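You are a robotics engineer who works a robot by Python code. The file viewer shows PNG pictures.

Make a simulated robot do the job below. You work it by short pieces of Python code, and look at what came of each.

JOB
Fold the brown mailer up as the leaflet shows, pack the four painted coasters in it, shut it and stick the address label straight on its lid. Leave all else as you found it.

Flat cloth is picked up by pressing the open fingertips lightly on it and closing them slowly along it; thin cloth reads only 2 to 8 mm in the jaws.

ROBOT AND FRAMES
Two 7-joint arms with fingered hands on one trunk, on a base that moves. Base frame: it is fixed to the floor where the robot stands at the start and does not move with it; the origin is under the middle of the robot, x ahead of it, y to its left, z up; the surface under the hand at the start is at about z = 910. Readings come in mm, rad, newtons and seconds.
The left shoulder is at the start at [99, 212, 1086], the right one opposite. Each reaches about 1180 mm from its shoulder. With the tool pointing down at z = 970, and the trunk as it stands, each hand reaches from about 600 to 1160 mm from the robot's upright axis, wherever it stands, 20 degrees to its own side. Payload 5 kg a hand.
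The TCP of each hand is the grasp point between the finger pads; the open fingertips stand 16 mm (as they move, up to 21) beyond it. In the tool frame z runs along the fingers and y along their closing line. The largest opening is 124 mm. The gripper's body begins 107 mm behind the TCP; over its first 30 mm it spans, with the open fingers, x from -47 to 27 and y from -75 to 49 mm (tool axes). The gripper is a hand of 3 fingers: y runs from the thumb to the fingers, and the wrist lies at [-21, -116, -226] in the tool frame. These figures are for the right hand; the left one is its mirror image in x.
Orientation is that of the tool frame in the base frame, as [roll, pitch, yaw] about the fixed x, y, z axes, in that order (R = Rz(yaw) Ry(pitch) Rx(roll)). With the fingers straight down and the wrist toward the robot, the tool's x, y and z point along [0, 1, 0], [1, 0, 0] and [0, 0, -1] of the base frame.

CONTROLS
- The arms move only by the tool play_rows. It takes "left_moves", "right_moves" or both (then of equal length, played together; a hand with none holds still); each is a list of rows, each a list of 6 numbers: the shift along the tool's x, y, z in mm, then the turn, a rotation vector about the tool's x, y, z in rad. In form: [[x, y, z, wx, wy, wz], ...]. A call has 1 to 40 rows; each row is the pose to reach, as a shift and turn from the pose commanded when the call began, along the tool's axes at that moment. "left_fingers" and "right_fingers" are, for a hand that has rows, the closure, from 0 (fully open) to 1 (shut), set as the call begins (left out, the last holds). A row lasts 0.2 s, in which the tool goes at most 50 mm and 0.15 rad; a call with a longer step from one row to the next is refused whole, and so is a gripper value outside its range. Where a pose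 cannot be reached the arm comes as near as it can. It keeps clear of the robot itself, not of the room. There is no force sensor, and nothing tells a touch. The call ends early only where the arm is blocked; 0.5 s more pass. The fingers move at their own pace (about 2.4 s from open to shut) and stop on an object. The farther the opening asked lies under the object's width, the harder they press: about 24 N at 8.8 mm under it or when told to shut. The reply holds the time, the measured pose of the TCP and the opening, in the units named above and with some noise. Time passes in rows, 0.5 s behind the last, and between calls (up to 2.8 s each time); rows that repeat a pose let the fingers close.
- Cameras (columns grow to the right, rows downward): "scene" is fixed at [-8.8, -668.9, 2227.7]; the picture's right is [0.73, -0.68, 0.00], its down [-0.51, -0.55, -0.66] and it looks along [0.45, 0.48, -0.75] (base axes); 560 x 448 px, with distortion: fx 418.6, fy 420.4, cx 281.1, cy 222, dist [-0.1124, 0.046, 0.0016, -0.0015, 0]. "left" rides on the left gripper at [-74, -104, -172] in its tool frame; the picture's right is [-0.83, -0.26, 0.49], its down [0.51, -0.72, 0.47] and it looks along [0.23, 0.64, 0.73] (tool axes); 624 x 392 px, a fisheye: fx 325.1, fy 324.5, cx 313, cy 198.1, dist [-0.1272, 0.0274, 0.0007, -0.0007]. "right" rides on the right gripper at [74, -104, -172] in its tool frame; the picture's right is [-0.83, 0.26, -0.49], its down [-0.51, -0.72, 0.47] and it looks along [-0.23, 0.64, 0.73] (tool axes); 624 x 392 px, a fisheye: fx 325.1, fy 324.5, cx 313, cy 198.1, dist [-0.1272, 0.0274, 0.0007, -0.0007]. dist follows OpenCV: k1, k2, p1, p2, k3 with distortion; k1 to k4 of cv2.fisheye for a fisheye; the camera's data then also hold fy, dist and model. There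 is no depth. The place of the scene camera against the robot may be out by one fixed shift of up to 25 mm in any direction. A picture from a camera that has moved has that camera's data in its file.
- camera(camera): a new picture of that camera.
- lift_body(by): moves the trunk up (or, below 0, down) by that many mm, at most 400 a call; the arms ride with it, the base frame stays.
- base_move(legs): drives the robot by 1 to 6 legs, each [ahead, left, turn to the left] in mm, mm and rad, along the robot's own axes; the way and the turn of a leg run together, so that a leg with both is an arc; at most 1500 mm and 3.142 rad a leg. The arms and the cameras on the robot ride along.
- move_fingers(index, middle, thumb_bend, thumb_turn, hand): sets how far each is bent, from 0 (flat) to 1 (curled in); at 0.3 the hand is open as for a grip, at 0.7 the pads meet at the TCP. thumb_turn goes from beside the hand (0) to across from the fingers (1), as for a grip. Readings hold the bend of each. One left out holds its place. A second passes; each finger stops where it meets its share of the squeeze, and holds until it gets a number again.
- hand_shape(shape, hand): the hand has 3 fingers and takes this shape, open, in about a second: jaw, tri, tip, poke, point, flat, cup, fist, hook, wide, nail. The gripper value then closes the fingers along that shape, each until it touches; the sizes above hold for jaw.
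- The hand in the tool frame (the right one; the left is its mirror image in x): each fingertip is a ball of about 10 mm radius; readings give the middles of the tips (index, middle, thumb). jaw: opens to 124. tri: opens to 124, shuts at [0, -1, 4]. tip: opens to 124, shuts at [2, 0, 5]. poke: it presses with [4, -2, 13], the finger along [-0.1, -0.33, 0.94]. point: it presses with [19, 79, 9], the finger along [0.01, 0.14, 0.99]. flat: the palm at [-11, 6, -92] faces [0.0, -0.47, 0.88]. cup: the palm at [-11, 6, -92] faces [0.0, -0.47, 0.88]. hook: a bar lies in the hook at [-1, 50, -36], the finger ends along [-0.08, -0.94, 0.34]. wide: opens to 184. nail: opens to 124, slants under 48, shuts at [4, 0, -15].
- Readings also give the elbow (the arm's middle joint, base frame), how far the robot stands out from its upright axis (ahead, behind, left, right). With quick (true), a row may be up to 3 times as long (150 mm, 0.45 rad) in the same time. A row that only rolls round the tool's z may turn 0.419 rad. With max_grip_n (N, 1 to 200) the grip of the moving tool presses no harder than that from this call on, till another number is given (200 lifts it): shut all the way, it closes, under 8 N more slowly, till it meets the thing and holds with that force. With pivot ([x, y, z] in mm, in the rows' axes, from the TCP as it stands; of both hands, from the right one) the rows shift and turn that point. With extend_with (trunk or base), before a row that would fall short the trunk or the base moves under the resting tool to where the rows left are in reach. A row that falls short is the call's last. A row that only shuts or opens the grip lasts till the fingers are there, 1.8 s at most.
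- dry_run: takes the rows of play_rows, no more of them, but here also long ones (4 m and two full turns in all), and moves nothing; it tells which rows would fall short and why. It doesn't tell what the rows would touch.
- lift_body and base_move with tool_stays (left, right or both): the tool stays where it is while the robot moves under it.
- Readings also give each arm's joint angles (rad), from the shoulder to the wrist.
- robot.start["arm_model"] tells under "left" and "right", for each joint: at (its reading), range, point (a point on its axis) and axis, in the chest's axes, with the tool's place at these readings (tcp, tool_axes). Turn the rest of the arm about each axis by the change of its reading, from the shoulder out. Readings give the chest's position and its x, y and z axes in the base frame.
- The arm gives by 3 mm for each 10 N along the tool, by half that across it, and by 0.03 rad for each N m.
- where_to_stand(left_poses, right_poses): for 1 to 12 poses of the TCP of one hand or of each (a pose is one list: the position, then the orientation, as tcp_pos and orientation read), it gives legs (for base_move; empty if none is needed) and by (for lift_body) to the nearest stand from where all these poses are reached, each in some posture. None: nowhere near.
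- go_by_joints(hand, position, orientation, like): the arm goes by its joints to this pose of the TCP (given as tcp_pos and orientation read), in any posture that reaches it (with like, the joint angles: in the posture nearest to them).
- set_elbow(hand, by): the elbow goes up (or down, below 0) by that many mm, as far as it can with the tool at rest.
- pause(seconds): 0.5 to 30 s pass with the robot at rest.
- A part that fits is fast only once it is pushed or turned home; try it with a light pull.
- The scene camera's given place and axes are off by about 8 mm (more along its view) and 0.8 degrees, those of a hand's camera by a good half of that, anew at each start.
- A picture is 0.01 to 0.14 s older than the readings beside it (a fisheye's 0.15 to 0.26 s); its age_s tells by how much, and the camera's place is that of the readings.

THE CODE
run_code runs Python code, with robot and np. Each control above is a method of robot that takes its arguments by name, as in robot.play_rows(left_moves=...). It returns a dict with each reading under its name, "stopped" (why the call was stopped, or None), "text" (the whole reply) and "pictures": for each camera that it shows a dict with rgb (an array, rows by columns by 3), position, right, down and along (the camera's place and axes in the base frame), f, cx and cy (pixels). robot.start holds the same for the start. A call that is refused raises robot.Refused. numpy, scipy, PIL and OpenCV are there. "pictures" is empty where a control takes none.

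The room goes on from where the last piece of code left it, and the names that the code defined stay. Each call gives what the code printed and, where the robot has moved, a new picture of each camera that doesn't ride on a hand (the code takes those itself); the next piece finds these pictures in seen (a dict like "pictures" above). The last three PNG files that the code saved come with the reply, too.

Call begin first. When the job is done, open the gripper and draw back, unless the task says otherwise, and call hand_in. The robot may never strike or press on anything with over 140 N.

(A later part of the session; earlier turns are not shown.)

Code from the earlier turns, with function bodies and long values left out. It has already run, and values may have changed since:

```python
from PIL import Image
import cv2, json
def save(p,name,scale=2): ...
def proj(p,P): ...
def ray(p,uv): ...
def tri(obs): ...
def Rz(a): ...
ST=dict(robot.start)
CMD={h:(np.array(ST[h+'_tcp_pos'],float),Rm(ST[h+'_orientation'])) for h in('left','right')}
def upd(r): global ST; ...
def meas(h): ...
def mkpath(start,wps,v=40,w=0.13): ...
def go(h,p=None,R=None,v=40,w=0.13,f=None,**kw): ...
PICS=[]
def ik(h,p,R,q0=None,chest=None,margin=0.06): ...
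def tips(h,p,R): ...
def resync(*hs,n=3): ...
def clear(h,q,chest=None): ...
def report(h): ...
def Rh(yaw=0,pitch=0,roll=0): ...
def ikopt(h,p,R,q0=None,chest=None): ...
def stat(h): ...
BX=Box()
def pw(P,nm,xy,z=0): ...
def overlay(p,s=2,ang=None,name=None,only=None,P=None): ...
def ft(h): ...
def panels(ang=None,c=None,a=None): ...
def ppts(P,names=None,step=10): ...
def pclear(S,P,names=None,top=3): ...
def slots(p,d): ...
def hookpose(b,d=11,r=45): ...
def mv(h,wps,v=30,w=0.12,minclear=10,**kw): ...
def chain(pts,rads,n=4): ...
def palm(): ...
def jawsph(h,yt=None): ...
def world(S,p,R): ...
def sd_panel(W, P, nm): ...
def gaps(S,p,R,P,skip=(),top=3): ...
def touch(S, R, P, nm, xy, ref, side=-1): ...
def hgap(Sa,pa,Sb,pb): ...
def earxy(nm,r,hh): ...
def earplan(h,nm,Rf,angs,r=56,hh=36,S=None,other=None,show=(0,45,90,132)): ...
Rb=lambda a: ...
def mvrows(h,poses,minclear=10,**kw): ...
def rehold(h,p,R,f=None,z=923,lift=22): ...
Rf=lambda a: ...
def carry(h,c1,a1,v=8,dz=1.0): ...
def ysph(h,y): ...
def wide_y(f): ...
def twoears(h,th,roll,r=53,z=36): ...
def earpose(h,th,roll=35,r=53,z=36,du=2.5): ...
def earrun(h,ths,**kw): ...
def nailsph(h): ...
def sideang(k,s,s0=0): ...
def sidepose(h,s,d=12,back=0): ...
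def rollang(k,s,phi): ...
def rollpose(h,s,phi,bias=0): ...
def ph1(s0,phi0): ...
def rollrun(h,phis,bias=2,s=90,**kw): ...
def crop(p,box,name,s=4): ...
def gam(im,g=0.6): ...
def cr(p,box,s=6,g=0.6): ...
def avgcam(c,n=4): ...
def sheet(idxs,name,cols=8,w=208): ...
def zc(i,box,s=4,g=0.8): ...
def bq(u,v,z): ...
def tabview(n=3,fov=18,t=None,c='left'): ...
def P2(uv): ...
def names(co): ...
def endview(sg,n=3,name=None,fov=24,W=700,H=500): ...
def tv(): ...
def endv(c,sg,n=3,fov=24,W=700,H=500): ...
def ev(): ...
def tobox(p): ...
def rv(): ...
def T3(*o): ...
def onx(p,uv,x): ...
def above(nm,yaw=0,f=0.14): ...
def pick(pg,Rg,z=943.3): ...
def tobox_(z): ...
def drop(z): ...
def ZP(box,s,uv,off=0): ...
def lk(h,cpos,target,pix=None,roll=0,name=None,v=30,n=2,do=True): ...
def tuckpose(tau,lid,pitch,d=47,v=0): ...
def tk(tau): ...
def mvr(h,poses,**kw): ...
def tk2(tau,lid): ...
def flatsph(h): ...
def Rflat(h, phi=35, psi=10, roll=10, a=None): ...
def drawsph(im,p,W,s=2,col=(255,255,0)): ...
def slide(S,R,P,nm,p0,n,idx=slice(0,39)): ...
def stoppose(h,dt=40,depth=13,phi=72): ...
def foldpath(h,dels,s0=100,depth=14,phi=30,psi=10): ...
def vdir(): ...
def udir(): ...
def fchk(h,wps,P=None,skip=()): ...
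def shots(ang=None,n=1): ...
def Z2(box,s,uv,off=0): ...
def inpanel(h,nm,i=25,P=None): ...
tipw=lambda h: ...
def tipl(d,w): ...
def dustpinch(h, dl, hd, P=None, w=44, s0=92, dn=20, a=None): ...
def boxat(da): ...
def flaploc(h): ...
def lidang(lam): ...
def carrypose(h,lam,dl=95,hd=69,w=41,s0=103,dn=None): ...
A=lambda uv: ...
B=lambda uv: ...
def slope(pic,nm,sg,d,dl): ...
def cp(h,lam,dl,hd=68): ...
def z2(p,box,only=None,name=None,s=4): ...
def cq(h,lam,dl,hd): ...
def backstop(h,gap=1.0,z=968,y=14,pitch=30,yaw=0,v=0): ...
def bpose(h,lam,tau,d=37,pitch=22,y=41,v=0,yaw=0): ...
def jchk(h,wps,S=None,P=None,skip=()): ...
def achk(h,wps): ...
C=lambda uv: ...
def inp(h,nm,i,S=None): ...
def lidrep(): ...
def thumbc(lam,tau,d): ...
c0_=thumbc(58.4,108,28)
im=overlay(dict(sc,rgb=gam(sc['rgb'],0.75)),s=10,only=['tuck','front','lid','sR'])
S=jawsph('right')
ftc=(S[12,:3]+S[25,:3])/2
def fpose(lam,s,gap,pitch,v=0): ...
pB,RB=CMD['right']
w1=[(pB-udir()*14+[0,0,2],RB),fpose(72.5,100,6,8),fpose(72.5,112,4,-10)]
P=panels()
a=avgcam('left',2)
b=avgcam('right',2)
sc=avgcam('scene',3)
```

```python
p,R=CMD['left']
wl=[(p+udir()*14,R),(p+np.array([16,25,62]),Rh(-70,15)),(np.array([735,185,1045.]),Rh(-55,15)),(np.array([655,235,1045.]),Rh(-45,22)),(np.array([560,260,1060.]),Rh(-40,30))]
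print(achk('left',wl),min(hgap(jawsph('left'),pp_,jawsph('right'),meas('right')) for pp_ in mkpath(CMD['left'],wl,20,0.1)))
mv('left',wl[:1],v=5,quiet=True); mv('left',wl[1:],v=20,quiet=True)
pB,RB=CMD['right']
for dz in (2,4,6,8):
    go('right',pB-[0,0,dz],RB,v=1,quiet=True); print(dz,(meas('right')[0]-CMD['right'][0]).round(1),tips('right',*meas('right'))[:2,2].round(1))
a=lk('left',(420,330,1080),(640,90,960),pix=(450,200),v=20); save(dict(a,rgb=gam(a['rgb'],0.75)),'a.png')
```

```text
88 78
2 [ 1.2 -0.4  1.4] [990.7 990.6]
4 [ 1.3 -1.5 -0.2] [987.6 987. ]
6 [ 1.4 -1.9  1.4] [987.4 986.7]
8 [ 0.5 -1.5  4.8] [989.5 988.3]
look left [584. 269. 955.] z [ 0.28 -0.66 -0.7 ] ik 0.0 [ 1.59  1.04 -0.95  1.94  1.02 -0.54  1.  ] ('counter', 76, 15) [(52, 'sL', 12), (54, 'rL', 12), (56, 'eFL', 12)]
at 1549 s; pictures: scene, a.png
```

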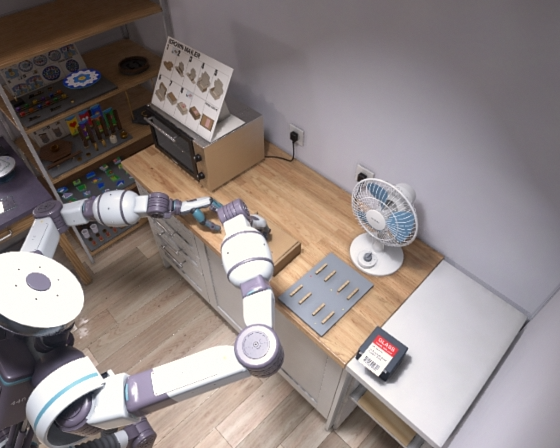

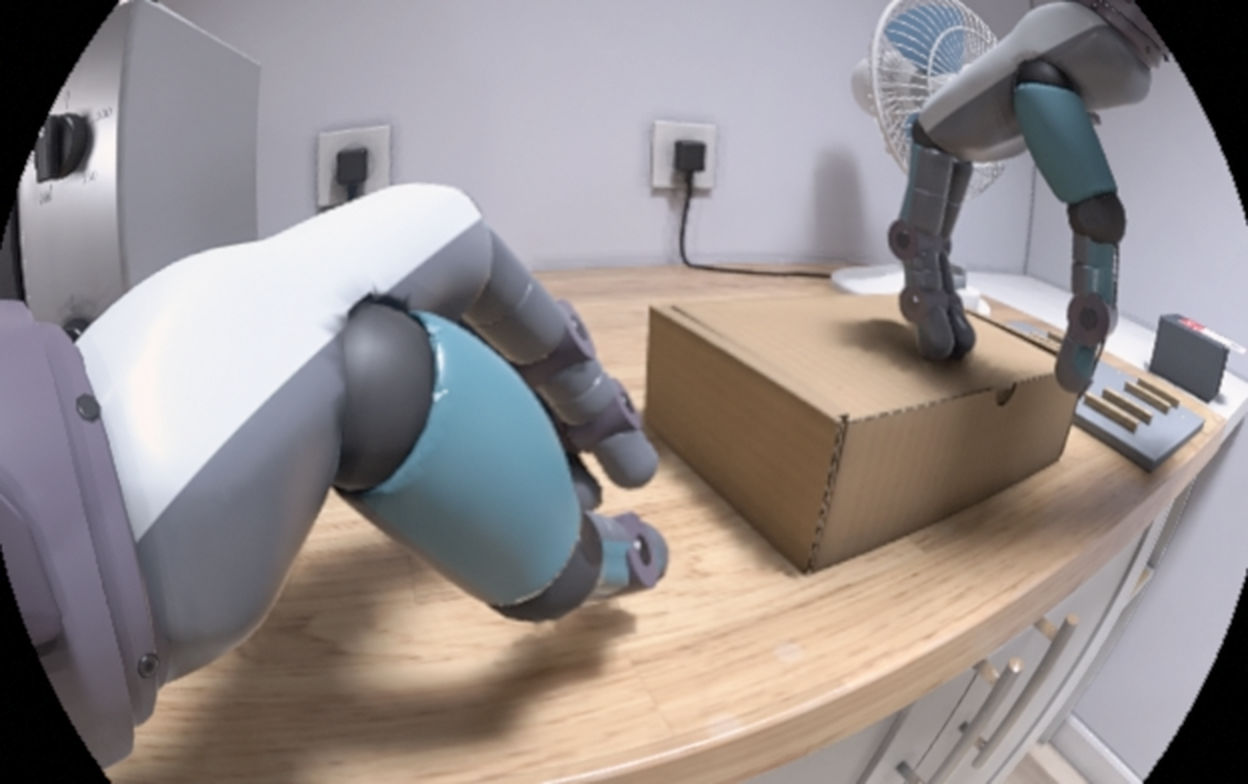

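```python
upd(robot.pause(seconds=5))
a0_=avgcam('left',2)
go('right',pB+[0,0,6],RB,v=1.5,quiet=True); mv('right',[(pB+[-10,-10,60],RB)],v=10,quiet=True)
a1_=avgcam('left',2); upd(robot.pause(seconds=20)); a2_=avgcam('left',2)
Image.fromarray(np.vstack([zc(x,(310,135,560,235),4,0.75) for x in (a0_,a1_,a2_)])).save('a.png')
b=avgcam('right',2); save(b,'b.png')
```

```text
at 1578 s; pictures: scene, a.png, b.png
```

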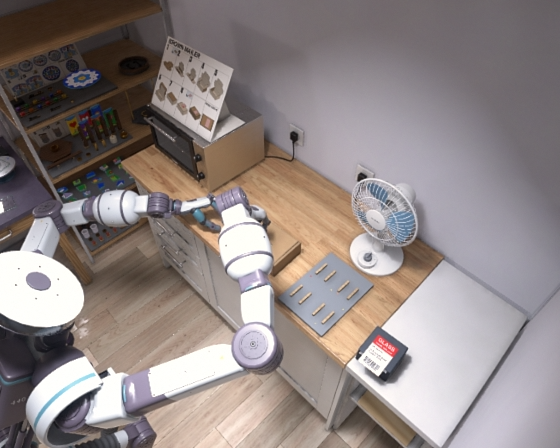

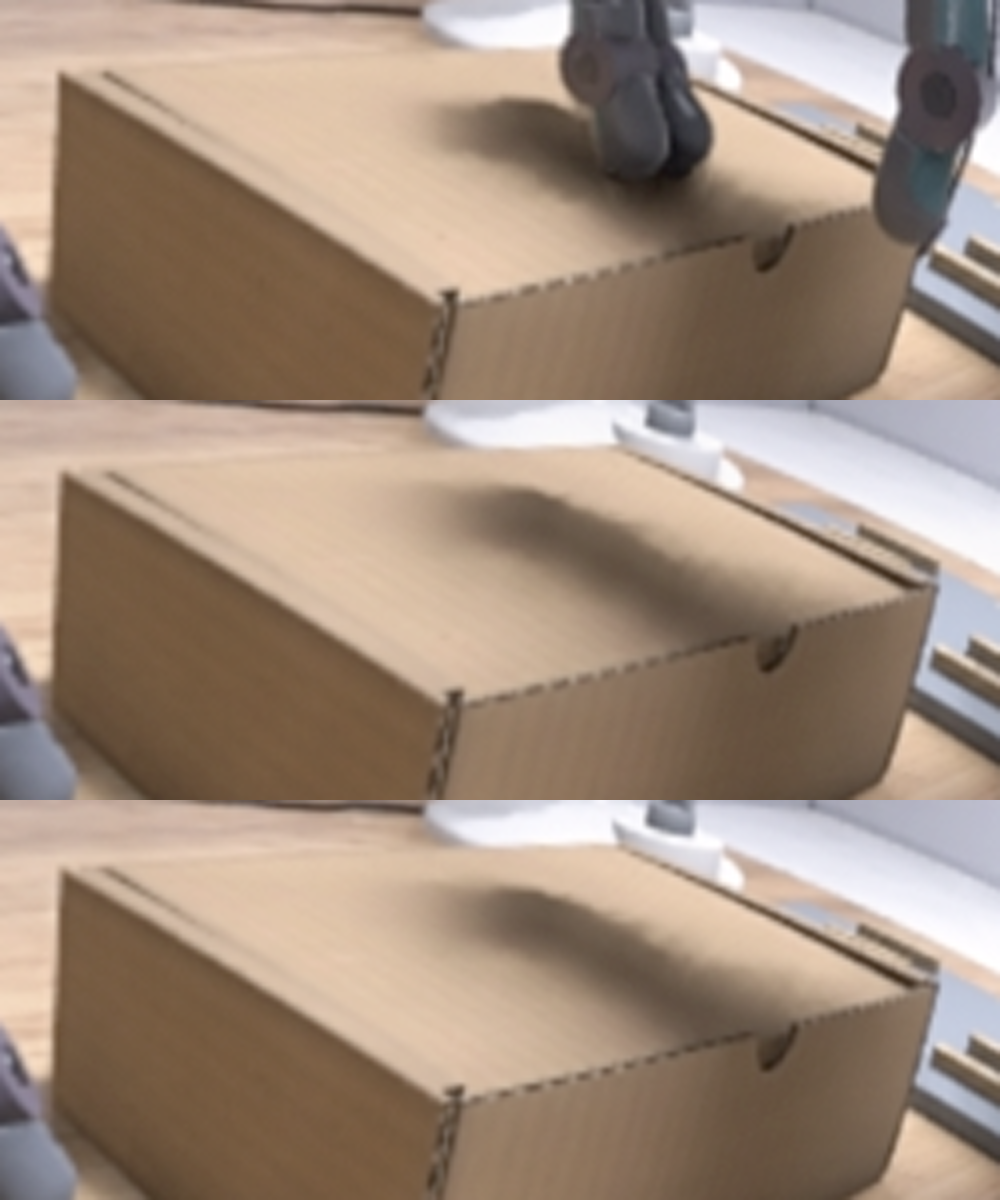

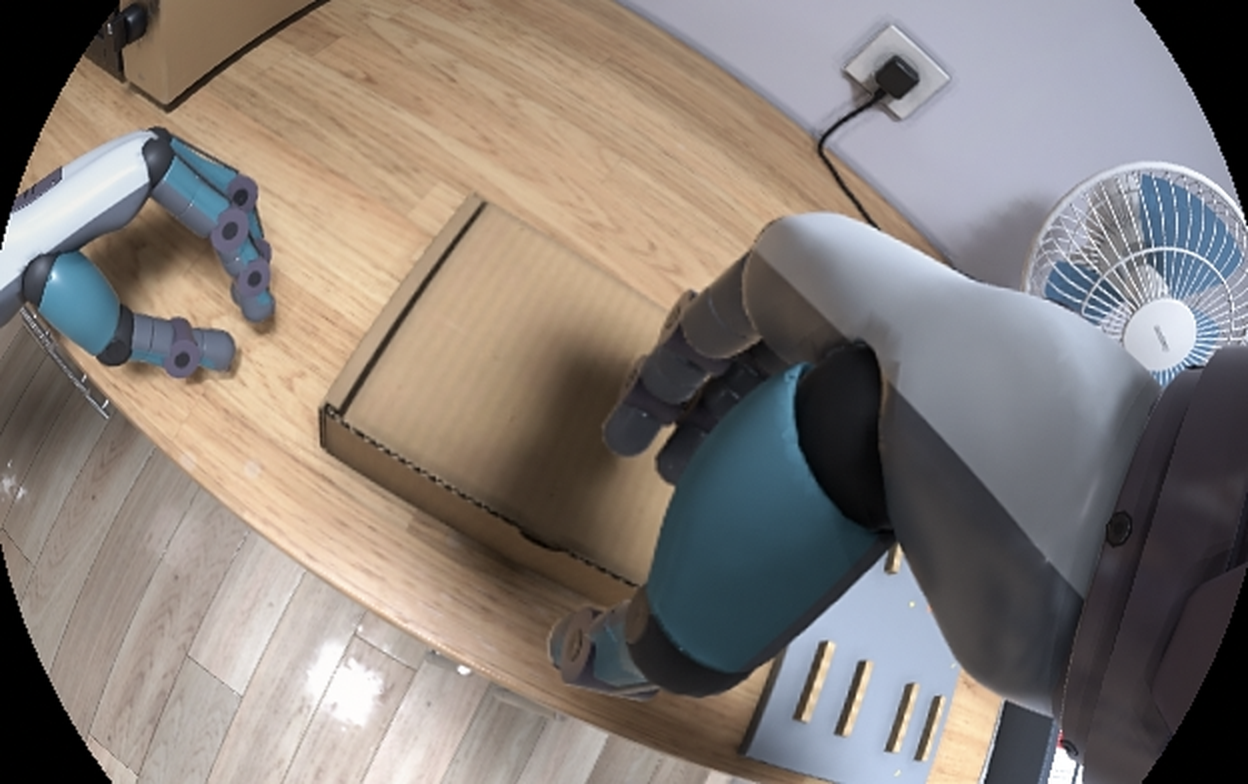

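```python
L=PICS[2]; Image.fromarray(np.hstack([zc(L,(410,215,580,300),7,1.0)])).save('a.png')
mv('left',[(np.array([520,280,1060.]),Rh(-40,30))],v=20,quiet=True)
mv('right',[(np.array([540,-60,1130.]),Rh(0,10))],v=25,quiet=True)
for cp_ in [(380,-400,1200),(400,-470,1230)]: lk('right',cp_,(585,-517,985),pix=(170,200),do=False)
r1=lk('right',(380,-400,1200),(585,-517,985),pix=(170,200),v=25,n=3); save(r1,'b.png'); print(report('right'),ST['right_elbow'] if 'right_elbow' in ST else [k for k in ST])
```

```text
look right [ 436. -545. 1054.] z [ 0.31 -0.12 -0.94] ik 0.0 [ 2.43  1.6  -1.55  2.    0.81 -1.41  1.35] ('holder', 182, 15) [(445, 'sR', 53), (447, 'rR', 53), (448, 'front', 53)]
look right [ 462. -585. 1061.] z [ 0.18  0.04 -0.98] ik 0.0 [ 2.45  1.54 -1.53  1.73  1.12 -1.3   0.94] ('holder', 173, 15) [(507, 'sR', 53), (508, 'rR', 53), (510, 'front', 53)]
look right [ 436. -545. 1054.] z [ 0.31 -0.12 -0.94] ik 0.0 [ 2.43  1.6  -1.55  2.    0.81 -1.41  1.35] ('holder', 182, 15) [(445, 'sR', 53), (447, 'rR', 53), (448, 'front', 53)]
right: pos [ 439.9 -546.4 1055.2] err [ 3.8 -1.3  1.5] rerr [-0.2 -0.1  0.1] w 62.0 clear ('holder', 180, 15) [-116.6, -580.0, 1122.4]
at 1587 s; pictures: scene, a.png, b.png
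```

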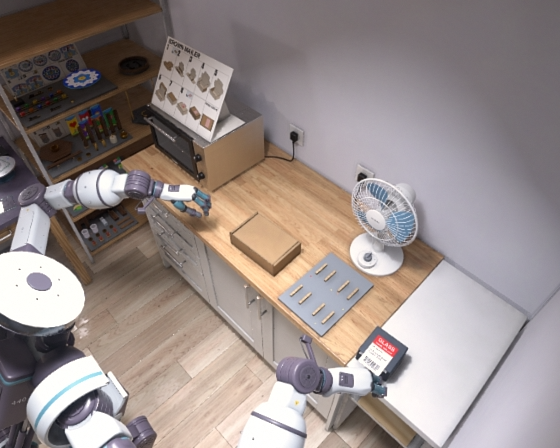

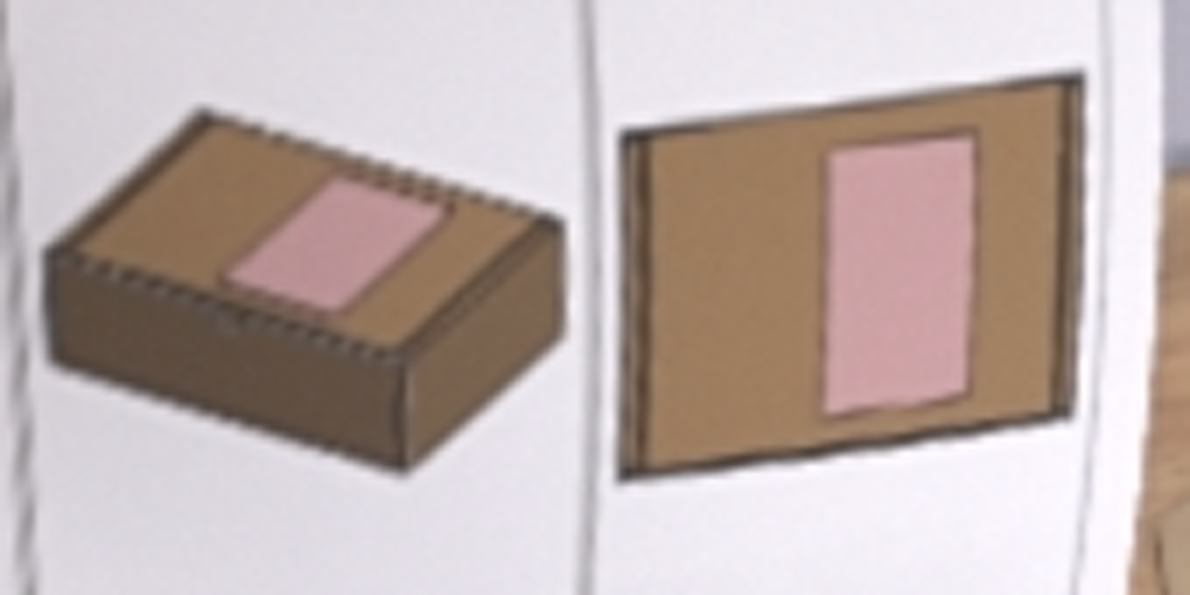

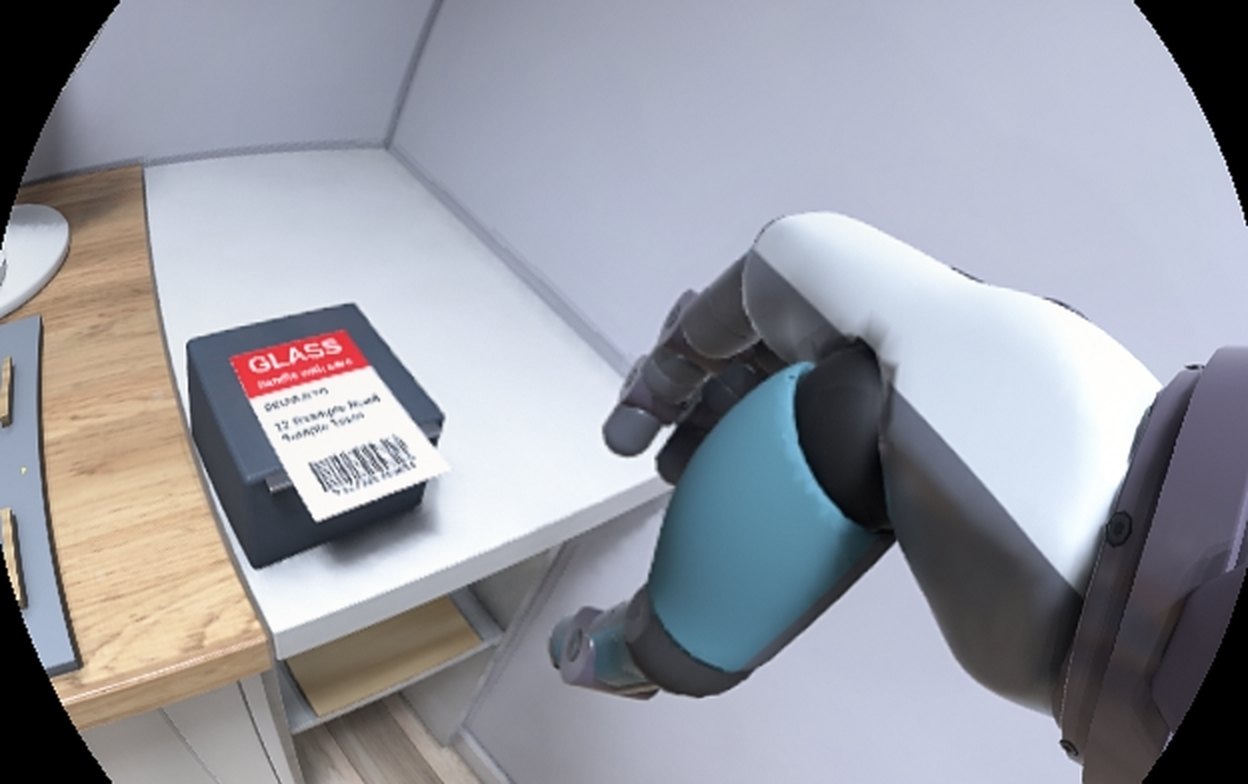

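```python
def und(p,uv):
    d=ray(p,uv)[0]; return np.array([d@p['right'],d@p['down']])/(d@p['along'])
Zl=lambda uv:und(L,ZP((410,215),7,uv))
Hm=cv2.getPerspectiveTransform(np.float32([Zl(x) for x in [(621,131),(1085,71),(1074,415),(620,482)]]),np.float32([(75.5,117),(75.5,-117),(-75.5,-117),(-75.5,117)]))
lab=cv2.perspectiveTransform(np.float32([[Zl(x) for x in [(826,152),(977,131),(971,394),(824,417)]]]),Hm)[0]; print(lab.round(1),lab.mean(0).round(1))
for cp_,tg,px in [((470,-300,1060),(560,-517,985),(150,200)),((430,-330,1030),(560,-517,985),(150,200)),((540,-440,1230),(585,-517,985),(170,200))]: lk('right',cp_,tg,pix=px,do=False)
```

```text
[[ 56.7  19.9]
 [ 56.8 -57.5]
 [-57.6 -58.2]
 [-57.8  18.5]] [ -0.5 -19.3]
look right [ 431. -499.  993.] z [ 0.21 -0.67 -0.71] ik 35.9 [ 2.9   1.19 -2.51  2.04  0.52 -1.95  2.24] ('holder', 100, 15) [(272, 'sR', 53), (274, 'rR', 53), (276, 'eFR', 53)]
look right [ 438. -537.  979.] z [ 0.4  -0.66 -0.63] ik 0.0 [ 2.05  1.42 -1.62  2.1   0.01 -1.9   2.  ] ('coasters', 103, 13) [(309, 'sR', 53), (311, 'rR', 53), (313, 'eFR', 53)]
look right [ 488. -552. 1056.] z [-0.17  0.07 -0.98] ik 0.0 [ 2.36  1.23 -1.42  1.47  1.05 -1.87  1.18] ('holder', 149, 15) [(449, 'sR', 53), (450, 'rR', 53), (452, 'front', 53)]
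at 1587 s; pictures: none, as the robot has not moved
```

```python
r2=lk('right',(540,-440,1230),(585,-517,985),pix=(170,200),v=25,n=3); save(r2,'a.png')
lk('right',(370,-390,1040),(550,-517,985),pix=(150,230),do=False)
r3=lk('right',(370,-390,1040),(550,-517,985),pix=(150,230),v=25,n=3); save(r3,'b.png'); print(report('right'),ST['right_elbow'])
```

```text
look right [ 488. -552. 1056.] z [-0.17  0.07 -0.98] ik 0.0 [ 2.36  1.23 -1.42  1.47  1.05 -1.87  1.18] ('holder', 149, 15) [(449, 'sR', 53), (450, 'rR', 53), (452, 'front', 53)]
look right [ 452. -580.  988.] z [ 0.65 -0.46 -0.6 ] ik 0.0 [ 2.07  1.64 -1.66  2.1  -0.09 -1.34  2.07] ('holder', 130, 15) [(391, 'sR', 53), (393, 'rR', 53), (395, 'eFR', 53)]
look right [ 452. -580.  988.] z [ 0.65 -0.46 -0.6 ] ik 0.0 [ 2.07  1.64 -1.66  2.1  -0.09 -1.34  2.07] ('holder', 130, 15) [(391, 'sR', 53), (393, 'rR', 53), (395, 'eFR', 53)]
right: pos [ 452.8 -581.6  987. ] err [ 0.9 -1.4 -0.8] rerr [ 0.  -0.1  0. ] w 62.0 clear ('holder', 129, 15) [-137.2, -582.4, 1113.2]
at 1591 s; pictures: scene, a.png, b.png
```

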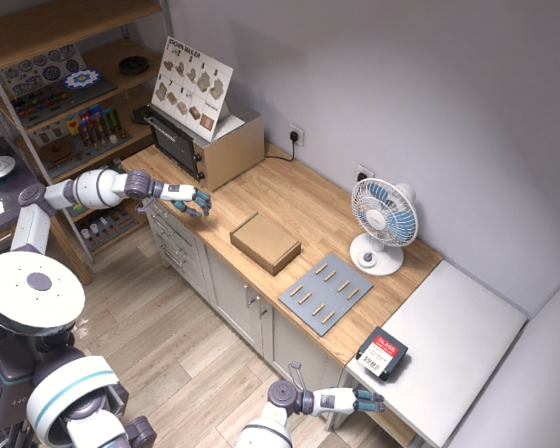

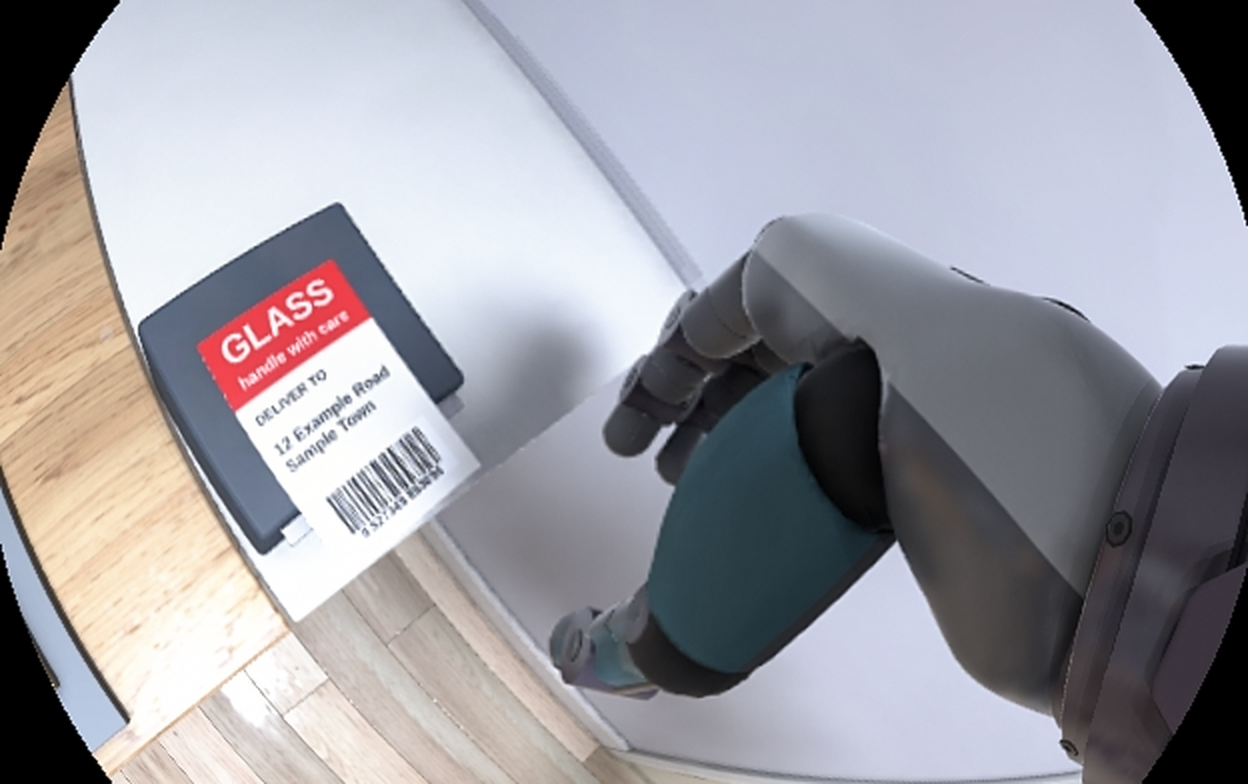

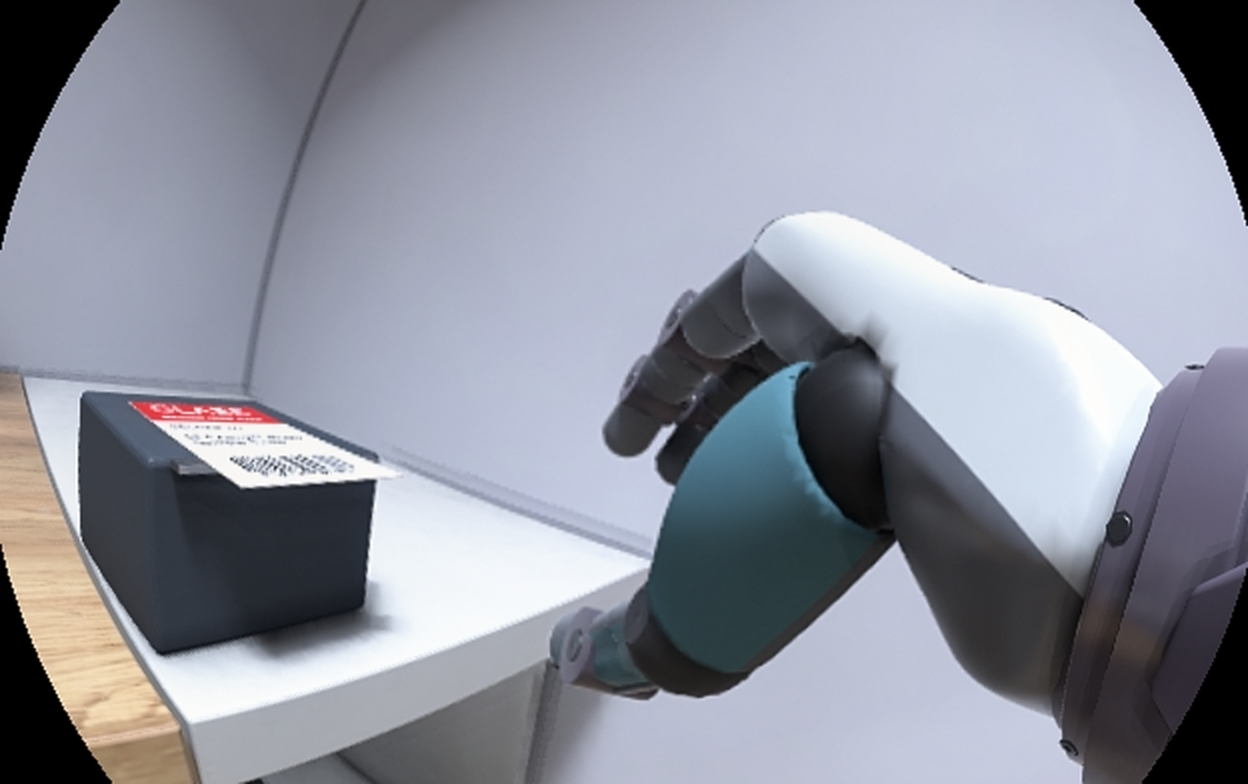

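```python
Image.fromarray(zc(r1,(85,145,235,290),7,1.3)).save('a.png'); Image.fromarray(zc(r2,(85,120,255,305),6,2.2)).save('b.png'); Image.fromarray(zc(r3,(35,185,210,275),7,1.0)).save('c.png')
```

```text
at 1591 s; pictures: a.png, b.png, c.png
```

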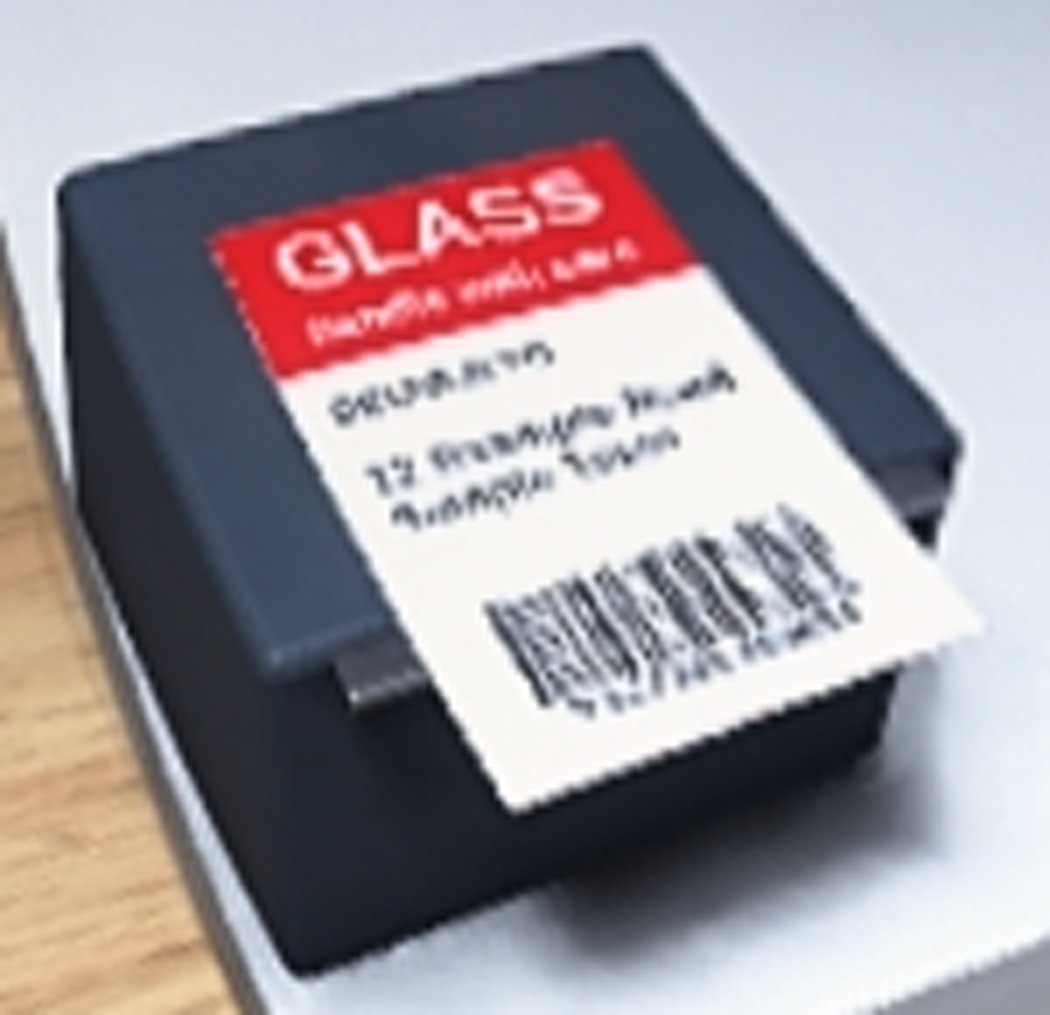

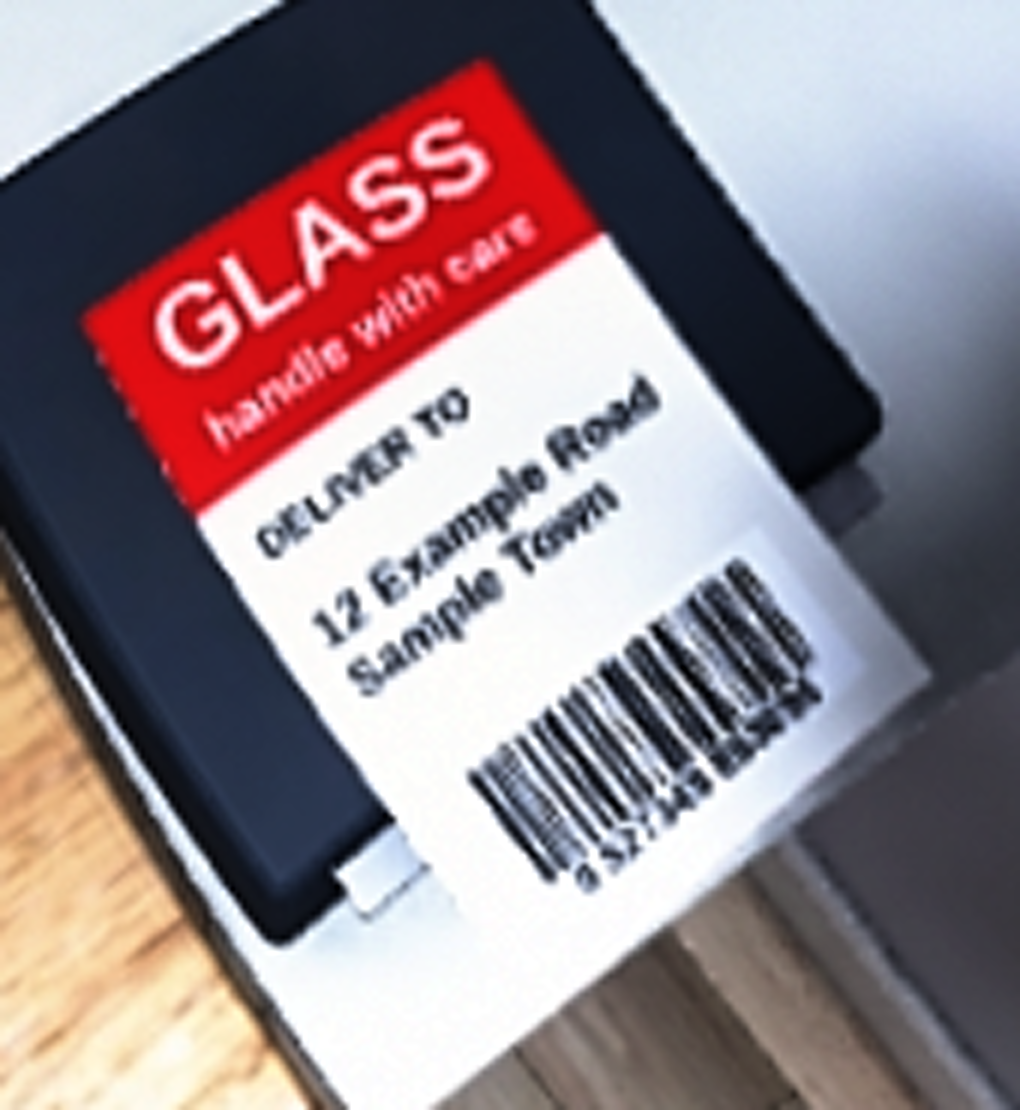

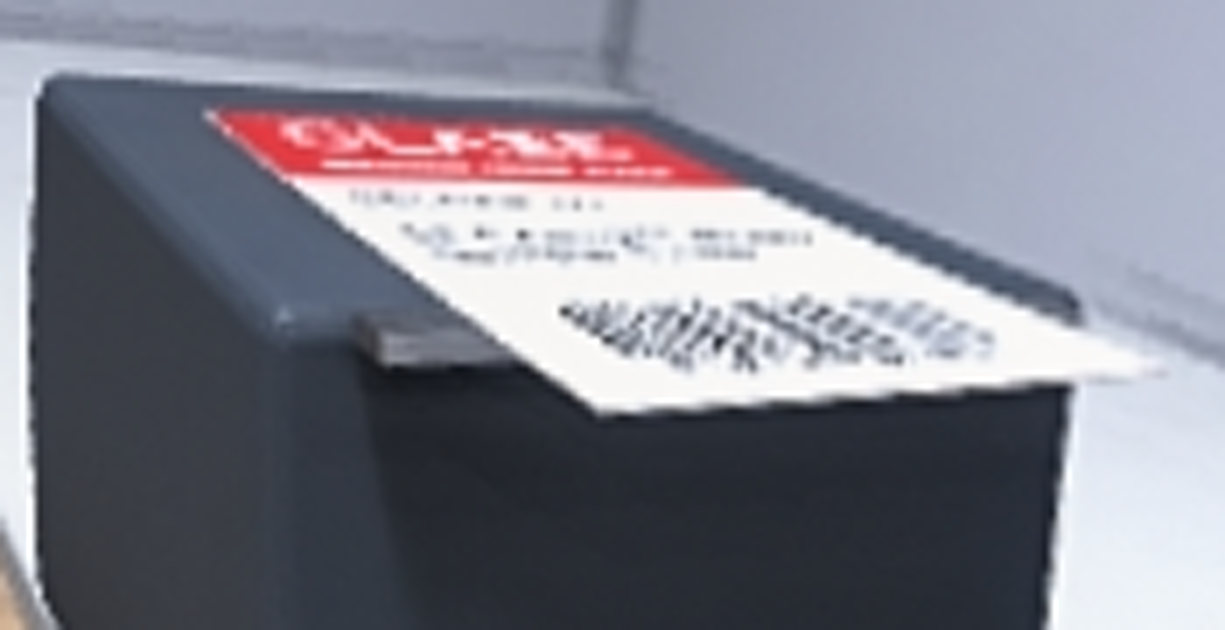

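```python
f1=lambda uv:(r1,ZP((85,145),7,uv)); f2=lambda uv:(r2,ZP((85,120),6,uv)); f3=lambda uv:(r3,ZP((35,185),7,uv))
pts={'BL':[f1((208,236)),f2((82,315)),f3((205,111))],'BR':[f1((612,139)),f2((488,56)),f3((625,128))],'FL':[f1((512,811)),f3((598,417))],'FR':[f1((990,626)),f2((932,675)),f3((1165,373))],
'redL':[f1((277,381)),f2((196,517)),f3((290,181))],'redR':[f1((705,264)),f2((607,232)),f3((752,187))],'lipL':[f1((352,700)),f2((362,912)),f3((385,350))],'lipR':[f1((945,500)),f2((884,500))],
'baseFL':[f1((303,978)),(r3,P2((163,654)))],'baseFR':[f1((880,745)),(r3,P2((363,607)))]}
LB={}
for k,o in pts.items():
    X,r=tri(o); LB[k]=X; print(k,X.round(1),np.round(r,1))
print(np.linalg.norm(LB['BL']-LB['BR']),np.linalg.norm(LB['FL']-LB['FR']),np.linalg.norm(LB['BL']-LB['FL']),np.linalg.norm(LB['BR']-LB['FR']))
ax=(LB['BL']+LB['BR']-LB['FL']-LB['FR']); print(np.degrees(np.arctan2(ax[1],ax[0])))
```

```text
BL [ 640.  -474.5  986.1] [1.4 2.4 1.2]
BR [ 644.9 -549.2  987.5] [0.9 2.4 1.7]
FL [ 526.4 -481.6  986.3] [0.1 0.1]
FR [ 532.9 -558.2  987. ] [0.7 1.4 1. ]
redL [ 606.2 -477.3  986. ] [1.3 2.  0.8]
redR [ 611.2 -552.   987.7] [0.9 2.1 1.3]
lipL [ 550.9 -469.8  983.9] [1.1 1.5 0.7]
lipR [ 557.2 -567.9  984.8] [2. 2.]
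baseFL [ 557.2 -460.8  913.8] [0.3 0.3]
baseFR [ 568.1 -576.2  912.7] [0.4 0.4]
74.82272310592471 76.95851915846717 113.73240414264929 112.36005731401234
4.083595920933806
at 1591 s; pictures: none, as the robot has not moved
```

```python
LE=(LB['FL']+LB['FR'])/2; LA=4.1; lax=Rz(LA)[:,0]
def lpose(depth,pitch=88,dz=0):
    R=Rh(LA,pitch); return LE+lax*depth+[0,0,dz]-R@np.array([-2,-0.5,4.5]),R
q=np.array(ST['right_joint angles'])
for p,R in [lpose(-60),lpose(9),lpose(-20,88,60),(np.array([520,-250,1060.]),Rh(4,85)),(np.array([600,60,1060.]),Rh(4,80)),(np.array([600,60,1007.]),Rh(4,75))]:
    q,e=ik('right',p,R,q); q2,e2=ikopt('right',p,R,q); print(p.round(),round(e,1),q.round(2),clear('right',q),'|',q2.round(2),clear('right',q2))
```

```text
[ 465. -523.  987.] 21.4 [ 2.57  1.69 -2.43  1.82 -1.57 -1.06  2.94] ('counter', 134, 15) | [ 2.19  1.65 -2.09  1.8  -1.57 -1.11  2.99] ('counter', 134, 15)
[ 534. -518.  987.] 19.9 [ 0.65  1.46 -0.43  1.7  -1.57 -0.98  2.94] ('counter', 73, 15) | [ 0.9   1.49 -0.71  1.68 -1.57 -1.03  2.99] ('counter', 72, 15)
[ 505. -520. 1047.] 17.3 [ 2.8   1.67 -2.51  1.8  -1.53 -0.91  2.94] ('holder', 108, 15) | [ 2.7   1.65 -2.42  1.78 -1.56 -0.93  2.99] ('holder', 107, 15)
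[ 520. -250. 1060.] 0.0 [ 2.67  1.33 -2.48  2.18 -1.06 -1.23  2.41] ('coasters', 127, 15) | [ 0.79  1.19 -0.33  2.18 -1.13 -0.73  2.11] ('coasters', 127, 15)
[ 600.   60. 1060.] 0.0 [ 2.02  0.74 -1.68  2.07 -0.72 -1.38  1.82] ('counter', 95, 12) | [ 1.35  0.57 -0.87  2.07 -0.85 -0.95  1.36] ('counter', 95, 12)
[ 600.   60. 1007.] 0.0 [ 1.98  0.74 -1.7   2.06 -0.69 -1.37  1.83] ('counter', 68, 15) | [ 1.26  0.54 -0.82  2.06 -0.82 -0.92  1.31] ('counter', 68, 15)
at 1591 s; pictures: none, as the robot has not moved
```

```python
print([k for k in ST]); print({k:ST[k] for k in ST if 'stand' in k or 'base' in k or 'reach' in k or 'out' in k})
q0_=np.array([1.9,1.2,-1.7,2.0,-1.0,-1.2,2.2])
for dx,dy in((0,-100),(0,-160),(0,-220),(-50,-160),(40,-160)):
    print('shift',dx,dy)
    for p,R in [lpose(-60),lpose(9),(np.array([600,60,1060.]),Rh(4,80)),(np.array([600,60,1007.]),Rh(4,75))]:
        q,e=ikopt('right',p-[dx,dy,0],R,q0_); print('  ',p.round(),round(e,1),q.round(2))
```

```text
['stopped', 'text', 'time_s', 'left_tcp_pos', 'left_orientation', 'left_gripper_width', 'left_shape', 'left_bend', 'left_fingertips', 'left_joint angles', 'left_elbow', 'right_tcp_pos', 'right_orientation', 'right_gripper_width', 'right_shape', 'right_bend', 'right_fingertips', 'right_joint angles', 'right_elbow', 'trunk travel left (down, up)', 'robot x, y, heading', 'stands out', 'chest position', 'chest axes', 'pictures', 'arm_model', 'left hand out of reach, approached as far as the arm can', "left joints allow a turn about the tool's z of", "right joints allow a turn about the tool's z of"]
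{'stands out': [808.0, 293.0, 724.0, 768.0], 'left hand out of reach, approached as far as the arm can': 'row 11 (row 11: joint 1, 6 at its end (1 is at the shoulder); short by 30.0 mm and 0.087 rad)', "left joints allow a turn about the tool's z of": [3.316, -2.443], "right joints allow a turn about the tool's z of": [1.222, -6.109]}
shift 0 -100
   [ 465. -523.  987.] 0.0 [ 1.03  1.61 -0.99  1.96 -1.46 -1.19  2.82]
   [ 534. -518.  987.] 0.0 [ 0.68  1.38 -0.42  1.83 -1.57 -0.93  2.8 ]
   [ 600.   60. 1060.] 0.0 [ 1.37  0.35 -0.91  1.98 -0.92 -0.99  1.26]
   [ 600.   60. 1007.] 0.0 [ 1.31  0.35 -0.91  1.97 -0.89 -0.99  1.25]
shift 0 -160
   [ 465. -523.  987.] 0.0 [ 0.19  1.28  0.06  2.06 -1.57 -0.88  2.64]
   [ 534. -518.  987.] 0.0 [ 0.65  1.25 -0.32  1.93 -1.55 -0.82  2.63]
   [ 600.   60. 1060.] 0.0 [ 1.4   0.25 -0.97  1.91 -0.96 -1.03  1.25]
   [ 600.   60. 1007.] 0.0 [ 1.35  0.25 -0.97  1.9  -0.93 -1.04  1.24]
shift 0 -220
   [ 465. -523.  987.] 0.0 [ 0.35  1.12 -0.03  2.14 -1.55 -0.75  2.45]
   [ 534. -518.  987.] 0.0 [ 0.66  1.08 -0.26  2.   -1.53 -0.7   2.44]
   [ 600.   60. 1060.] 0.0 [ 1.47  0.16 -1.06  1.82 -0.99 -1.11  1.28]
   [ 600.   60. 1007.] 0.0 [ 1.41  0.16 -1.06  1.81 -0.96 -1.11  1.27]
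shift -50 -160
   [ 465. -523.  987.] 0.0 [ 0.53  1.27 -0.22  1.96 -1.56 -0.84  2.64]
   [ 534. -518.  987.] 0.0 [ 0.94  1.22 -0.57  1.81 -1.55 -0.81  2.65]
   [ 600.   60. 1060.] 0.0 [ 1.48  0.25 -0.99  1.78 -0.96 -1.    1.34]
   [ 600.   60. 1007.] 0.0 [ 1.42  0.25 -0.99  1.78 -0.92 -1.    1.33]
shift 40 -160
   [ 465. -523.  987.] 0.0 [ 1.1   1.64 -1.11  2.13 -1.43 -1.26  2.67]
   [ 534. -518.  987.] 0.0 [ 0.4   1.27 -0.11  2.01 -1.56 -0.85  2.62]
   [ 600.   60. 1060.] 0.0 [ 1.35  0.24 -0.96  2.   -0.98 -1.06  1.18]
   [ 600.   60. 1007.] 0.0 [ 1.28  0.24 -0.96  1.99 -0.95 -1.06  1.17]
at 1591 s; pictures: none, as the robot has not moved
```

```python
mv('left',[(np.array([470,400,1100.]),Rh(-40,30))],v=25,quiet=True)
mv('right',[(np.array([440,-500,1030.]),Rh(0,55)),(np.array([450,-385,1050.]),Rh(4,75))],v=20,f=0.72)
print(ST['right_elbow'],ST['right_joint angles'])
r=upd(robot.base_move(legs=[[0,-135,0]])); resync(); print(r['stopped'],ST['robot x, y, heading'],ST['right_elbow'],report('right'),report('left'))
p,R=lpose(-55); mv('right',[(p,R)],v=12); print(ST['right_elbow'],ST['right_joint angles'])
r4=avgcam('right',3); save(r4,'a.png')
```

```text
right: pos [ 448.3 -384.1 1050. ] err [-1.7  0.9  0. ] rerr [-0.3  0.1  0.1] w 36.2 clear ('holder', 175, 15)
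[-202.6, -576.5, 1077.3] [2.414, 1.778, -2.039, 2.192, -1.175, -0.656, 2.519]
left [0.    0.141 0.   ]
right [0.047 0.094 0.   ]
None [-239.8, -25.6, -0.008] [-205.6, -712.4, 1079.7] right: pos [ 448.9 -522.4 1050.4] err [-0.1 -0.1  0. ] rerr [0.  0.1 0.1] w 36.2 clear ('rwall', 53, 4) left: pos [ 466.6  261.6 1101.5] err [-0.  -0.1  0. ] rerr [ 0. -0.  0.] w 12.8 clear ('oven', 253, 15)
right: pos [ 470.  -520.6  988. ] err [-0.2  1.6  0.7] rerr [ 0.2  0.1 -0. ] w 36.2 clear ('rwall', 49, 4)
[-113.0, -718.3, 1091.3] [2.288, 1.573, -2.211, 2.018, -1.436, -1.161, 2.726]
at 1602 s; pictures: scene, a.png
```

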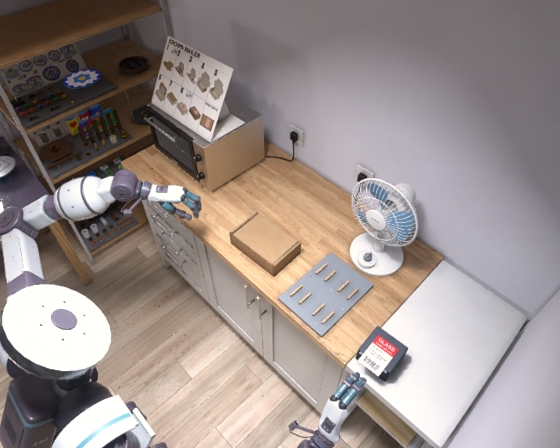

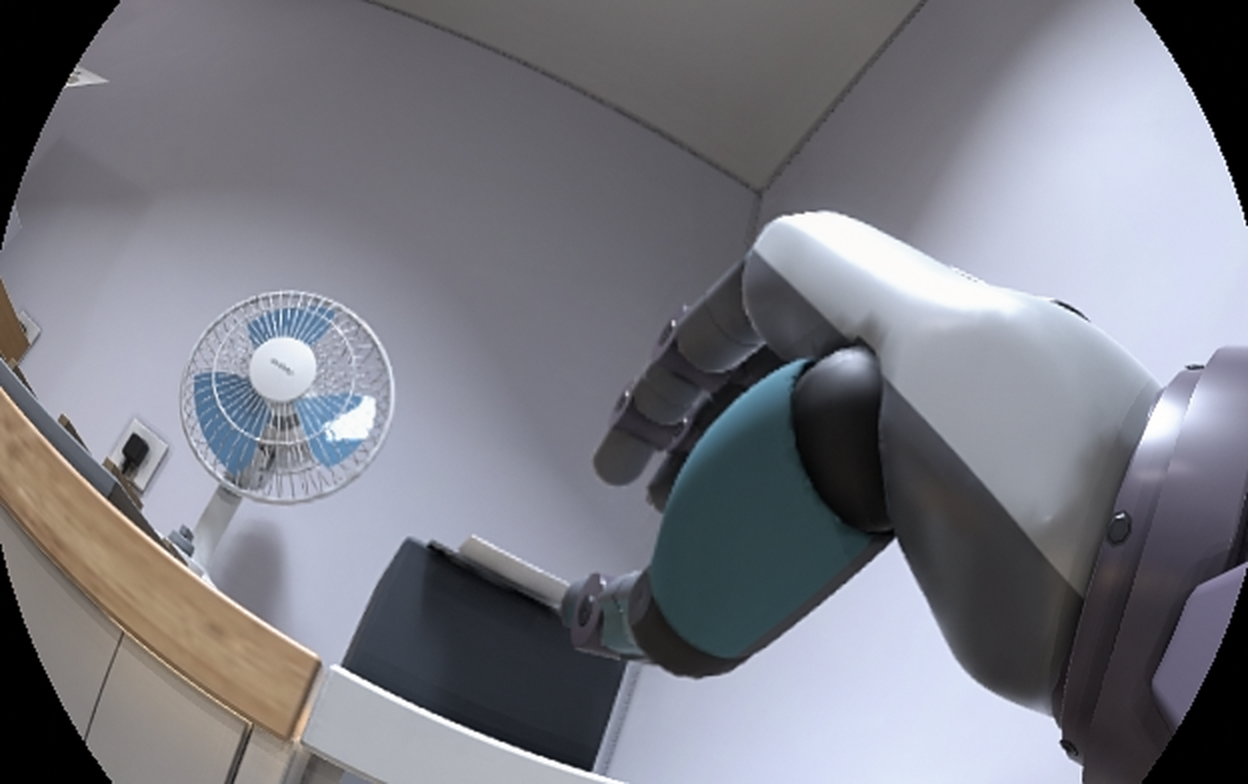

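```python
for k in ('FL','lipL'): print(k,((proj(r4,LB[k])[0]+.5)*2-.5).round(1))
X,r=tri([f1((512,811)),f3((598,417)),(r4,P2((472,534.5)))]); print(X.round(1),r)
p,R=lpose(-15); mv('right',[(p,R)],v=8)
r5=avgcam('right',3); im=zc(r5,(200,200,380,350),6,0.8)
for k in ('FL','FR','lipL'):
    uv=(proj(r5,LB[k])[0]+.5-[200,200])*6; cv2.circle(im,(int(uv[0]),int(uv[1])),5,(255,0,0),1)
Image.fromarray(im).save('a.png'); print(stat('right'))
```

```text
FL [473.2 534.4]
lipL [435.2 543.3]
[ 526.5 -481.4  986.2] [0.26892657648029655, 0.10776520356546061, 0.32783369586903366]
right: pos [ 510.9 -518.7  989.7] err [0.8 0.6 2.4] rerr [ 0.2  0.  -0. ] w 36.2 clear ('rwall', 54, 4)
cmd [ 510.1 -519.3  987.3] err [0.8 0.6 2.4] tips [[515.9, -510.9, 1016.5], [517.9, -533.2, 1016.6], [512.3, -519.0, 961.3]] ft [[7.5, 27.0, 4.6], [-14.9, 27.1, 5.0], [-0.5, -28.3, 2.4]] rerr [ 0.2  0.  -0. ]
at 1604 s; pictures: scene, a.png
```

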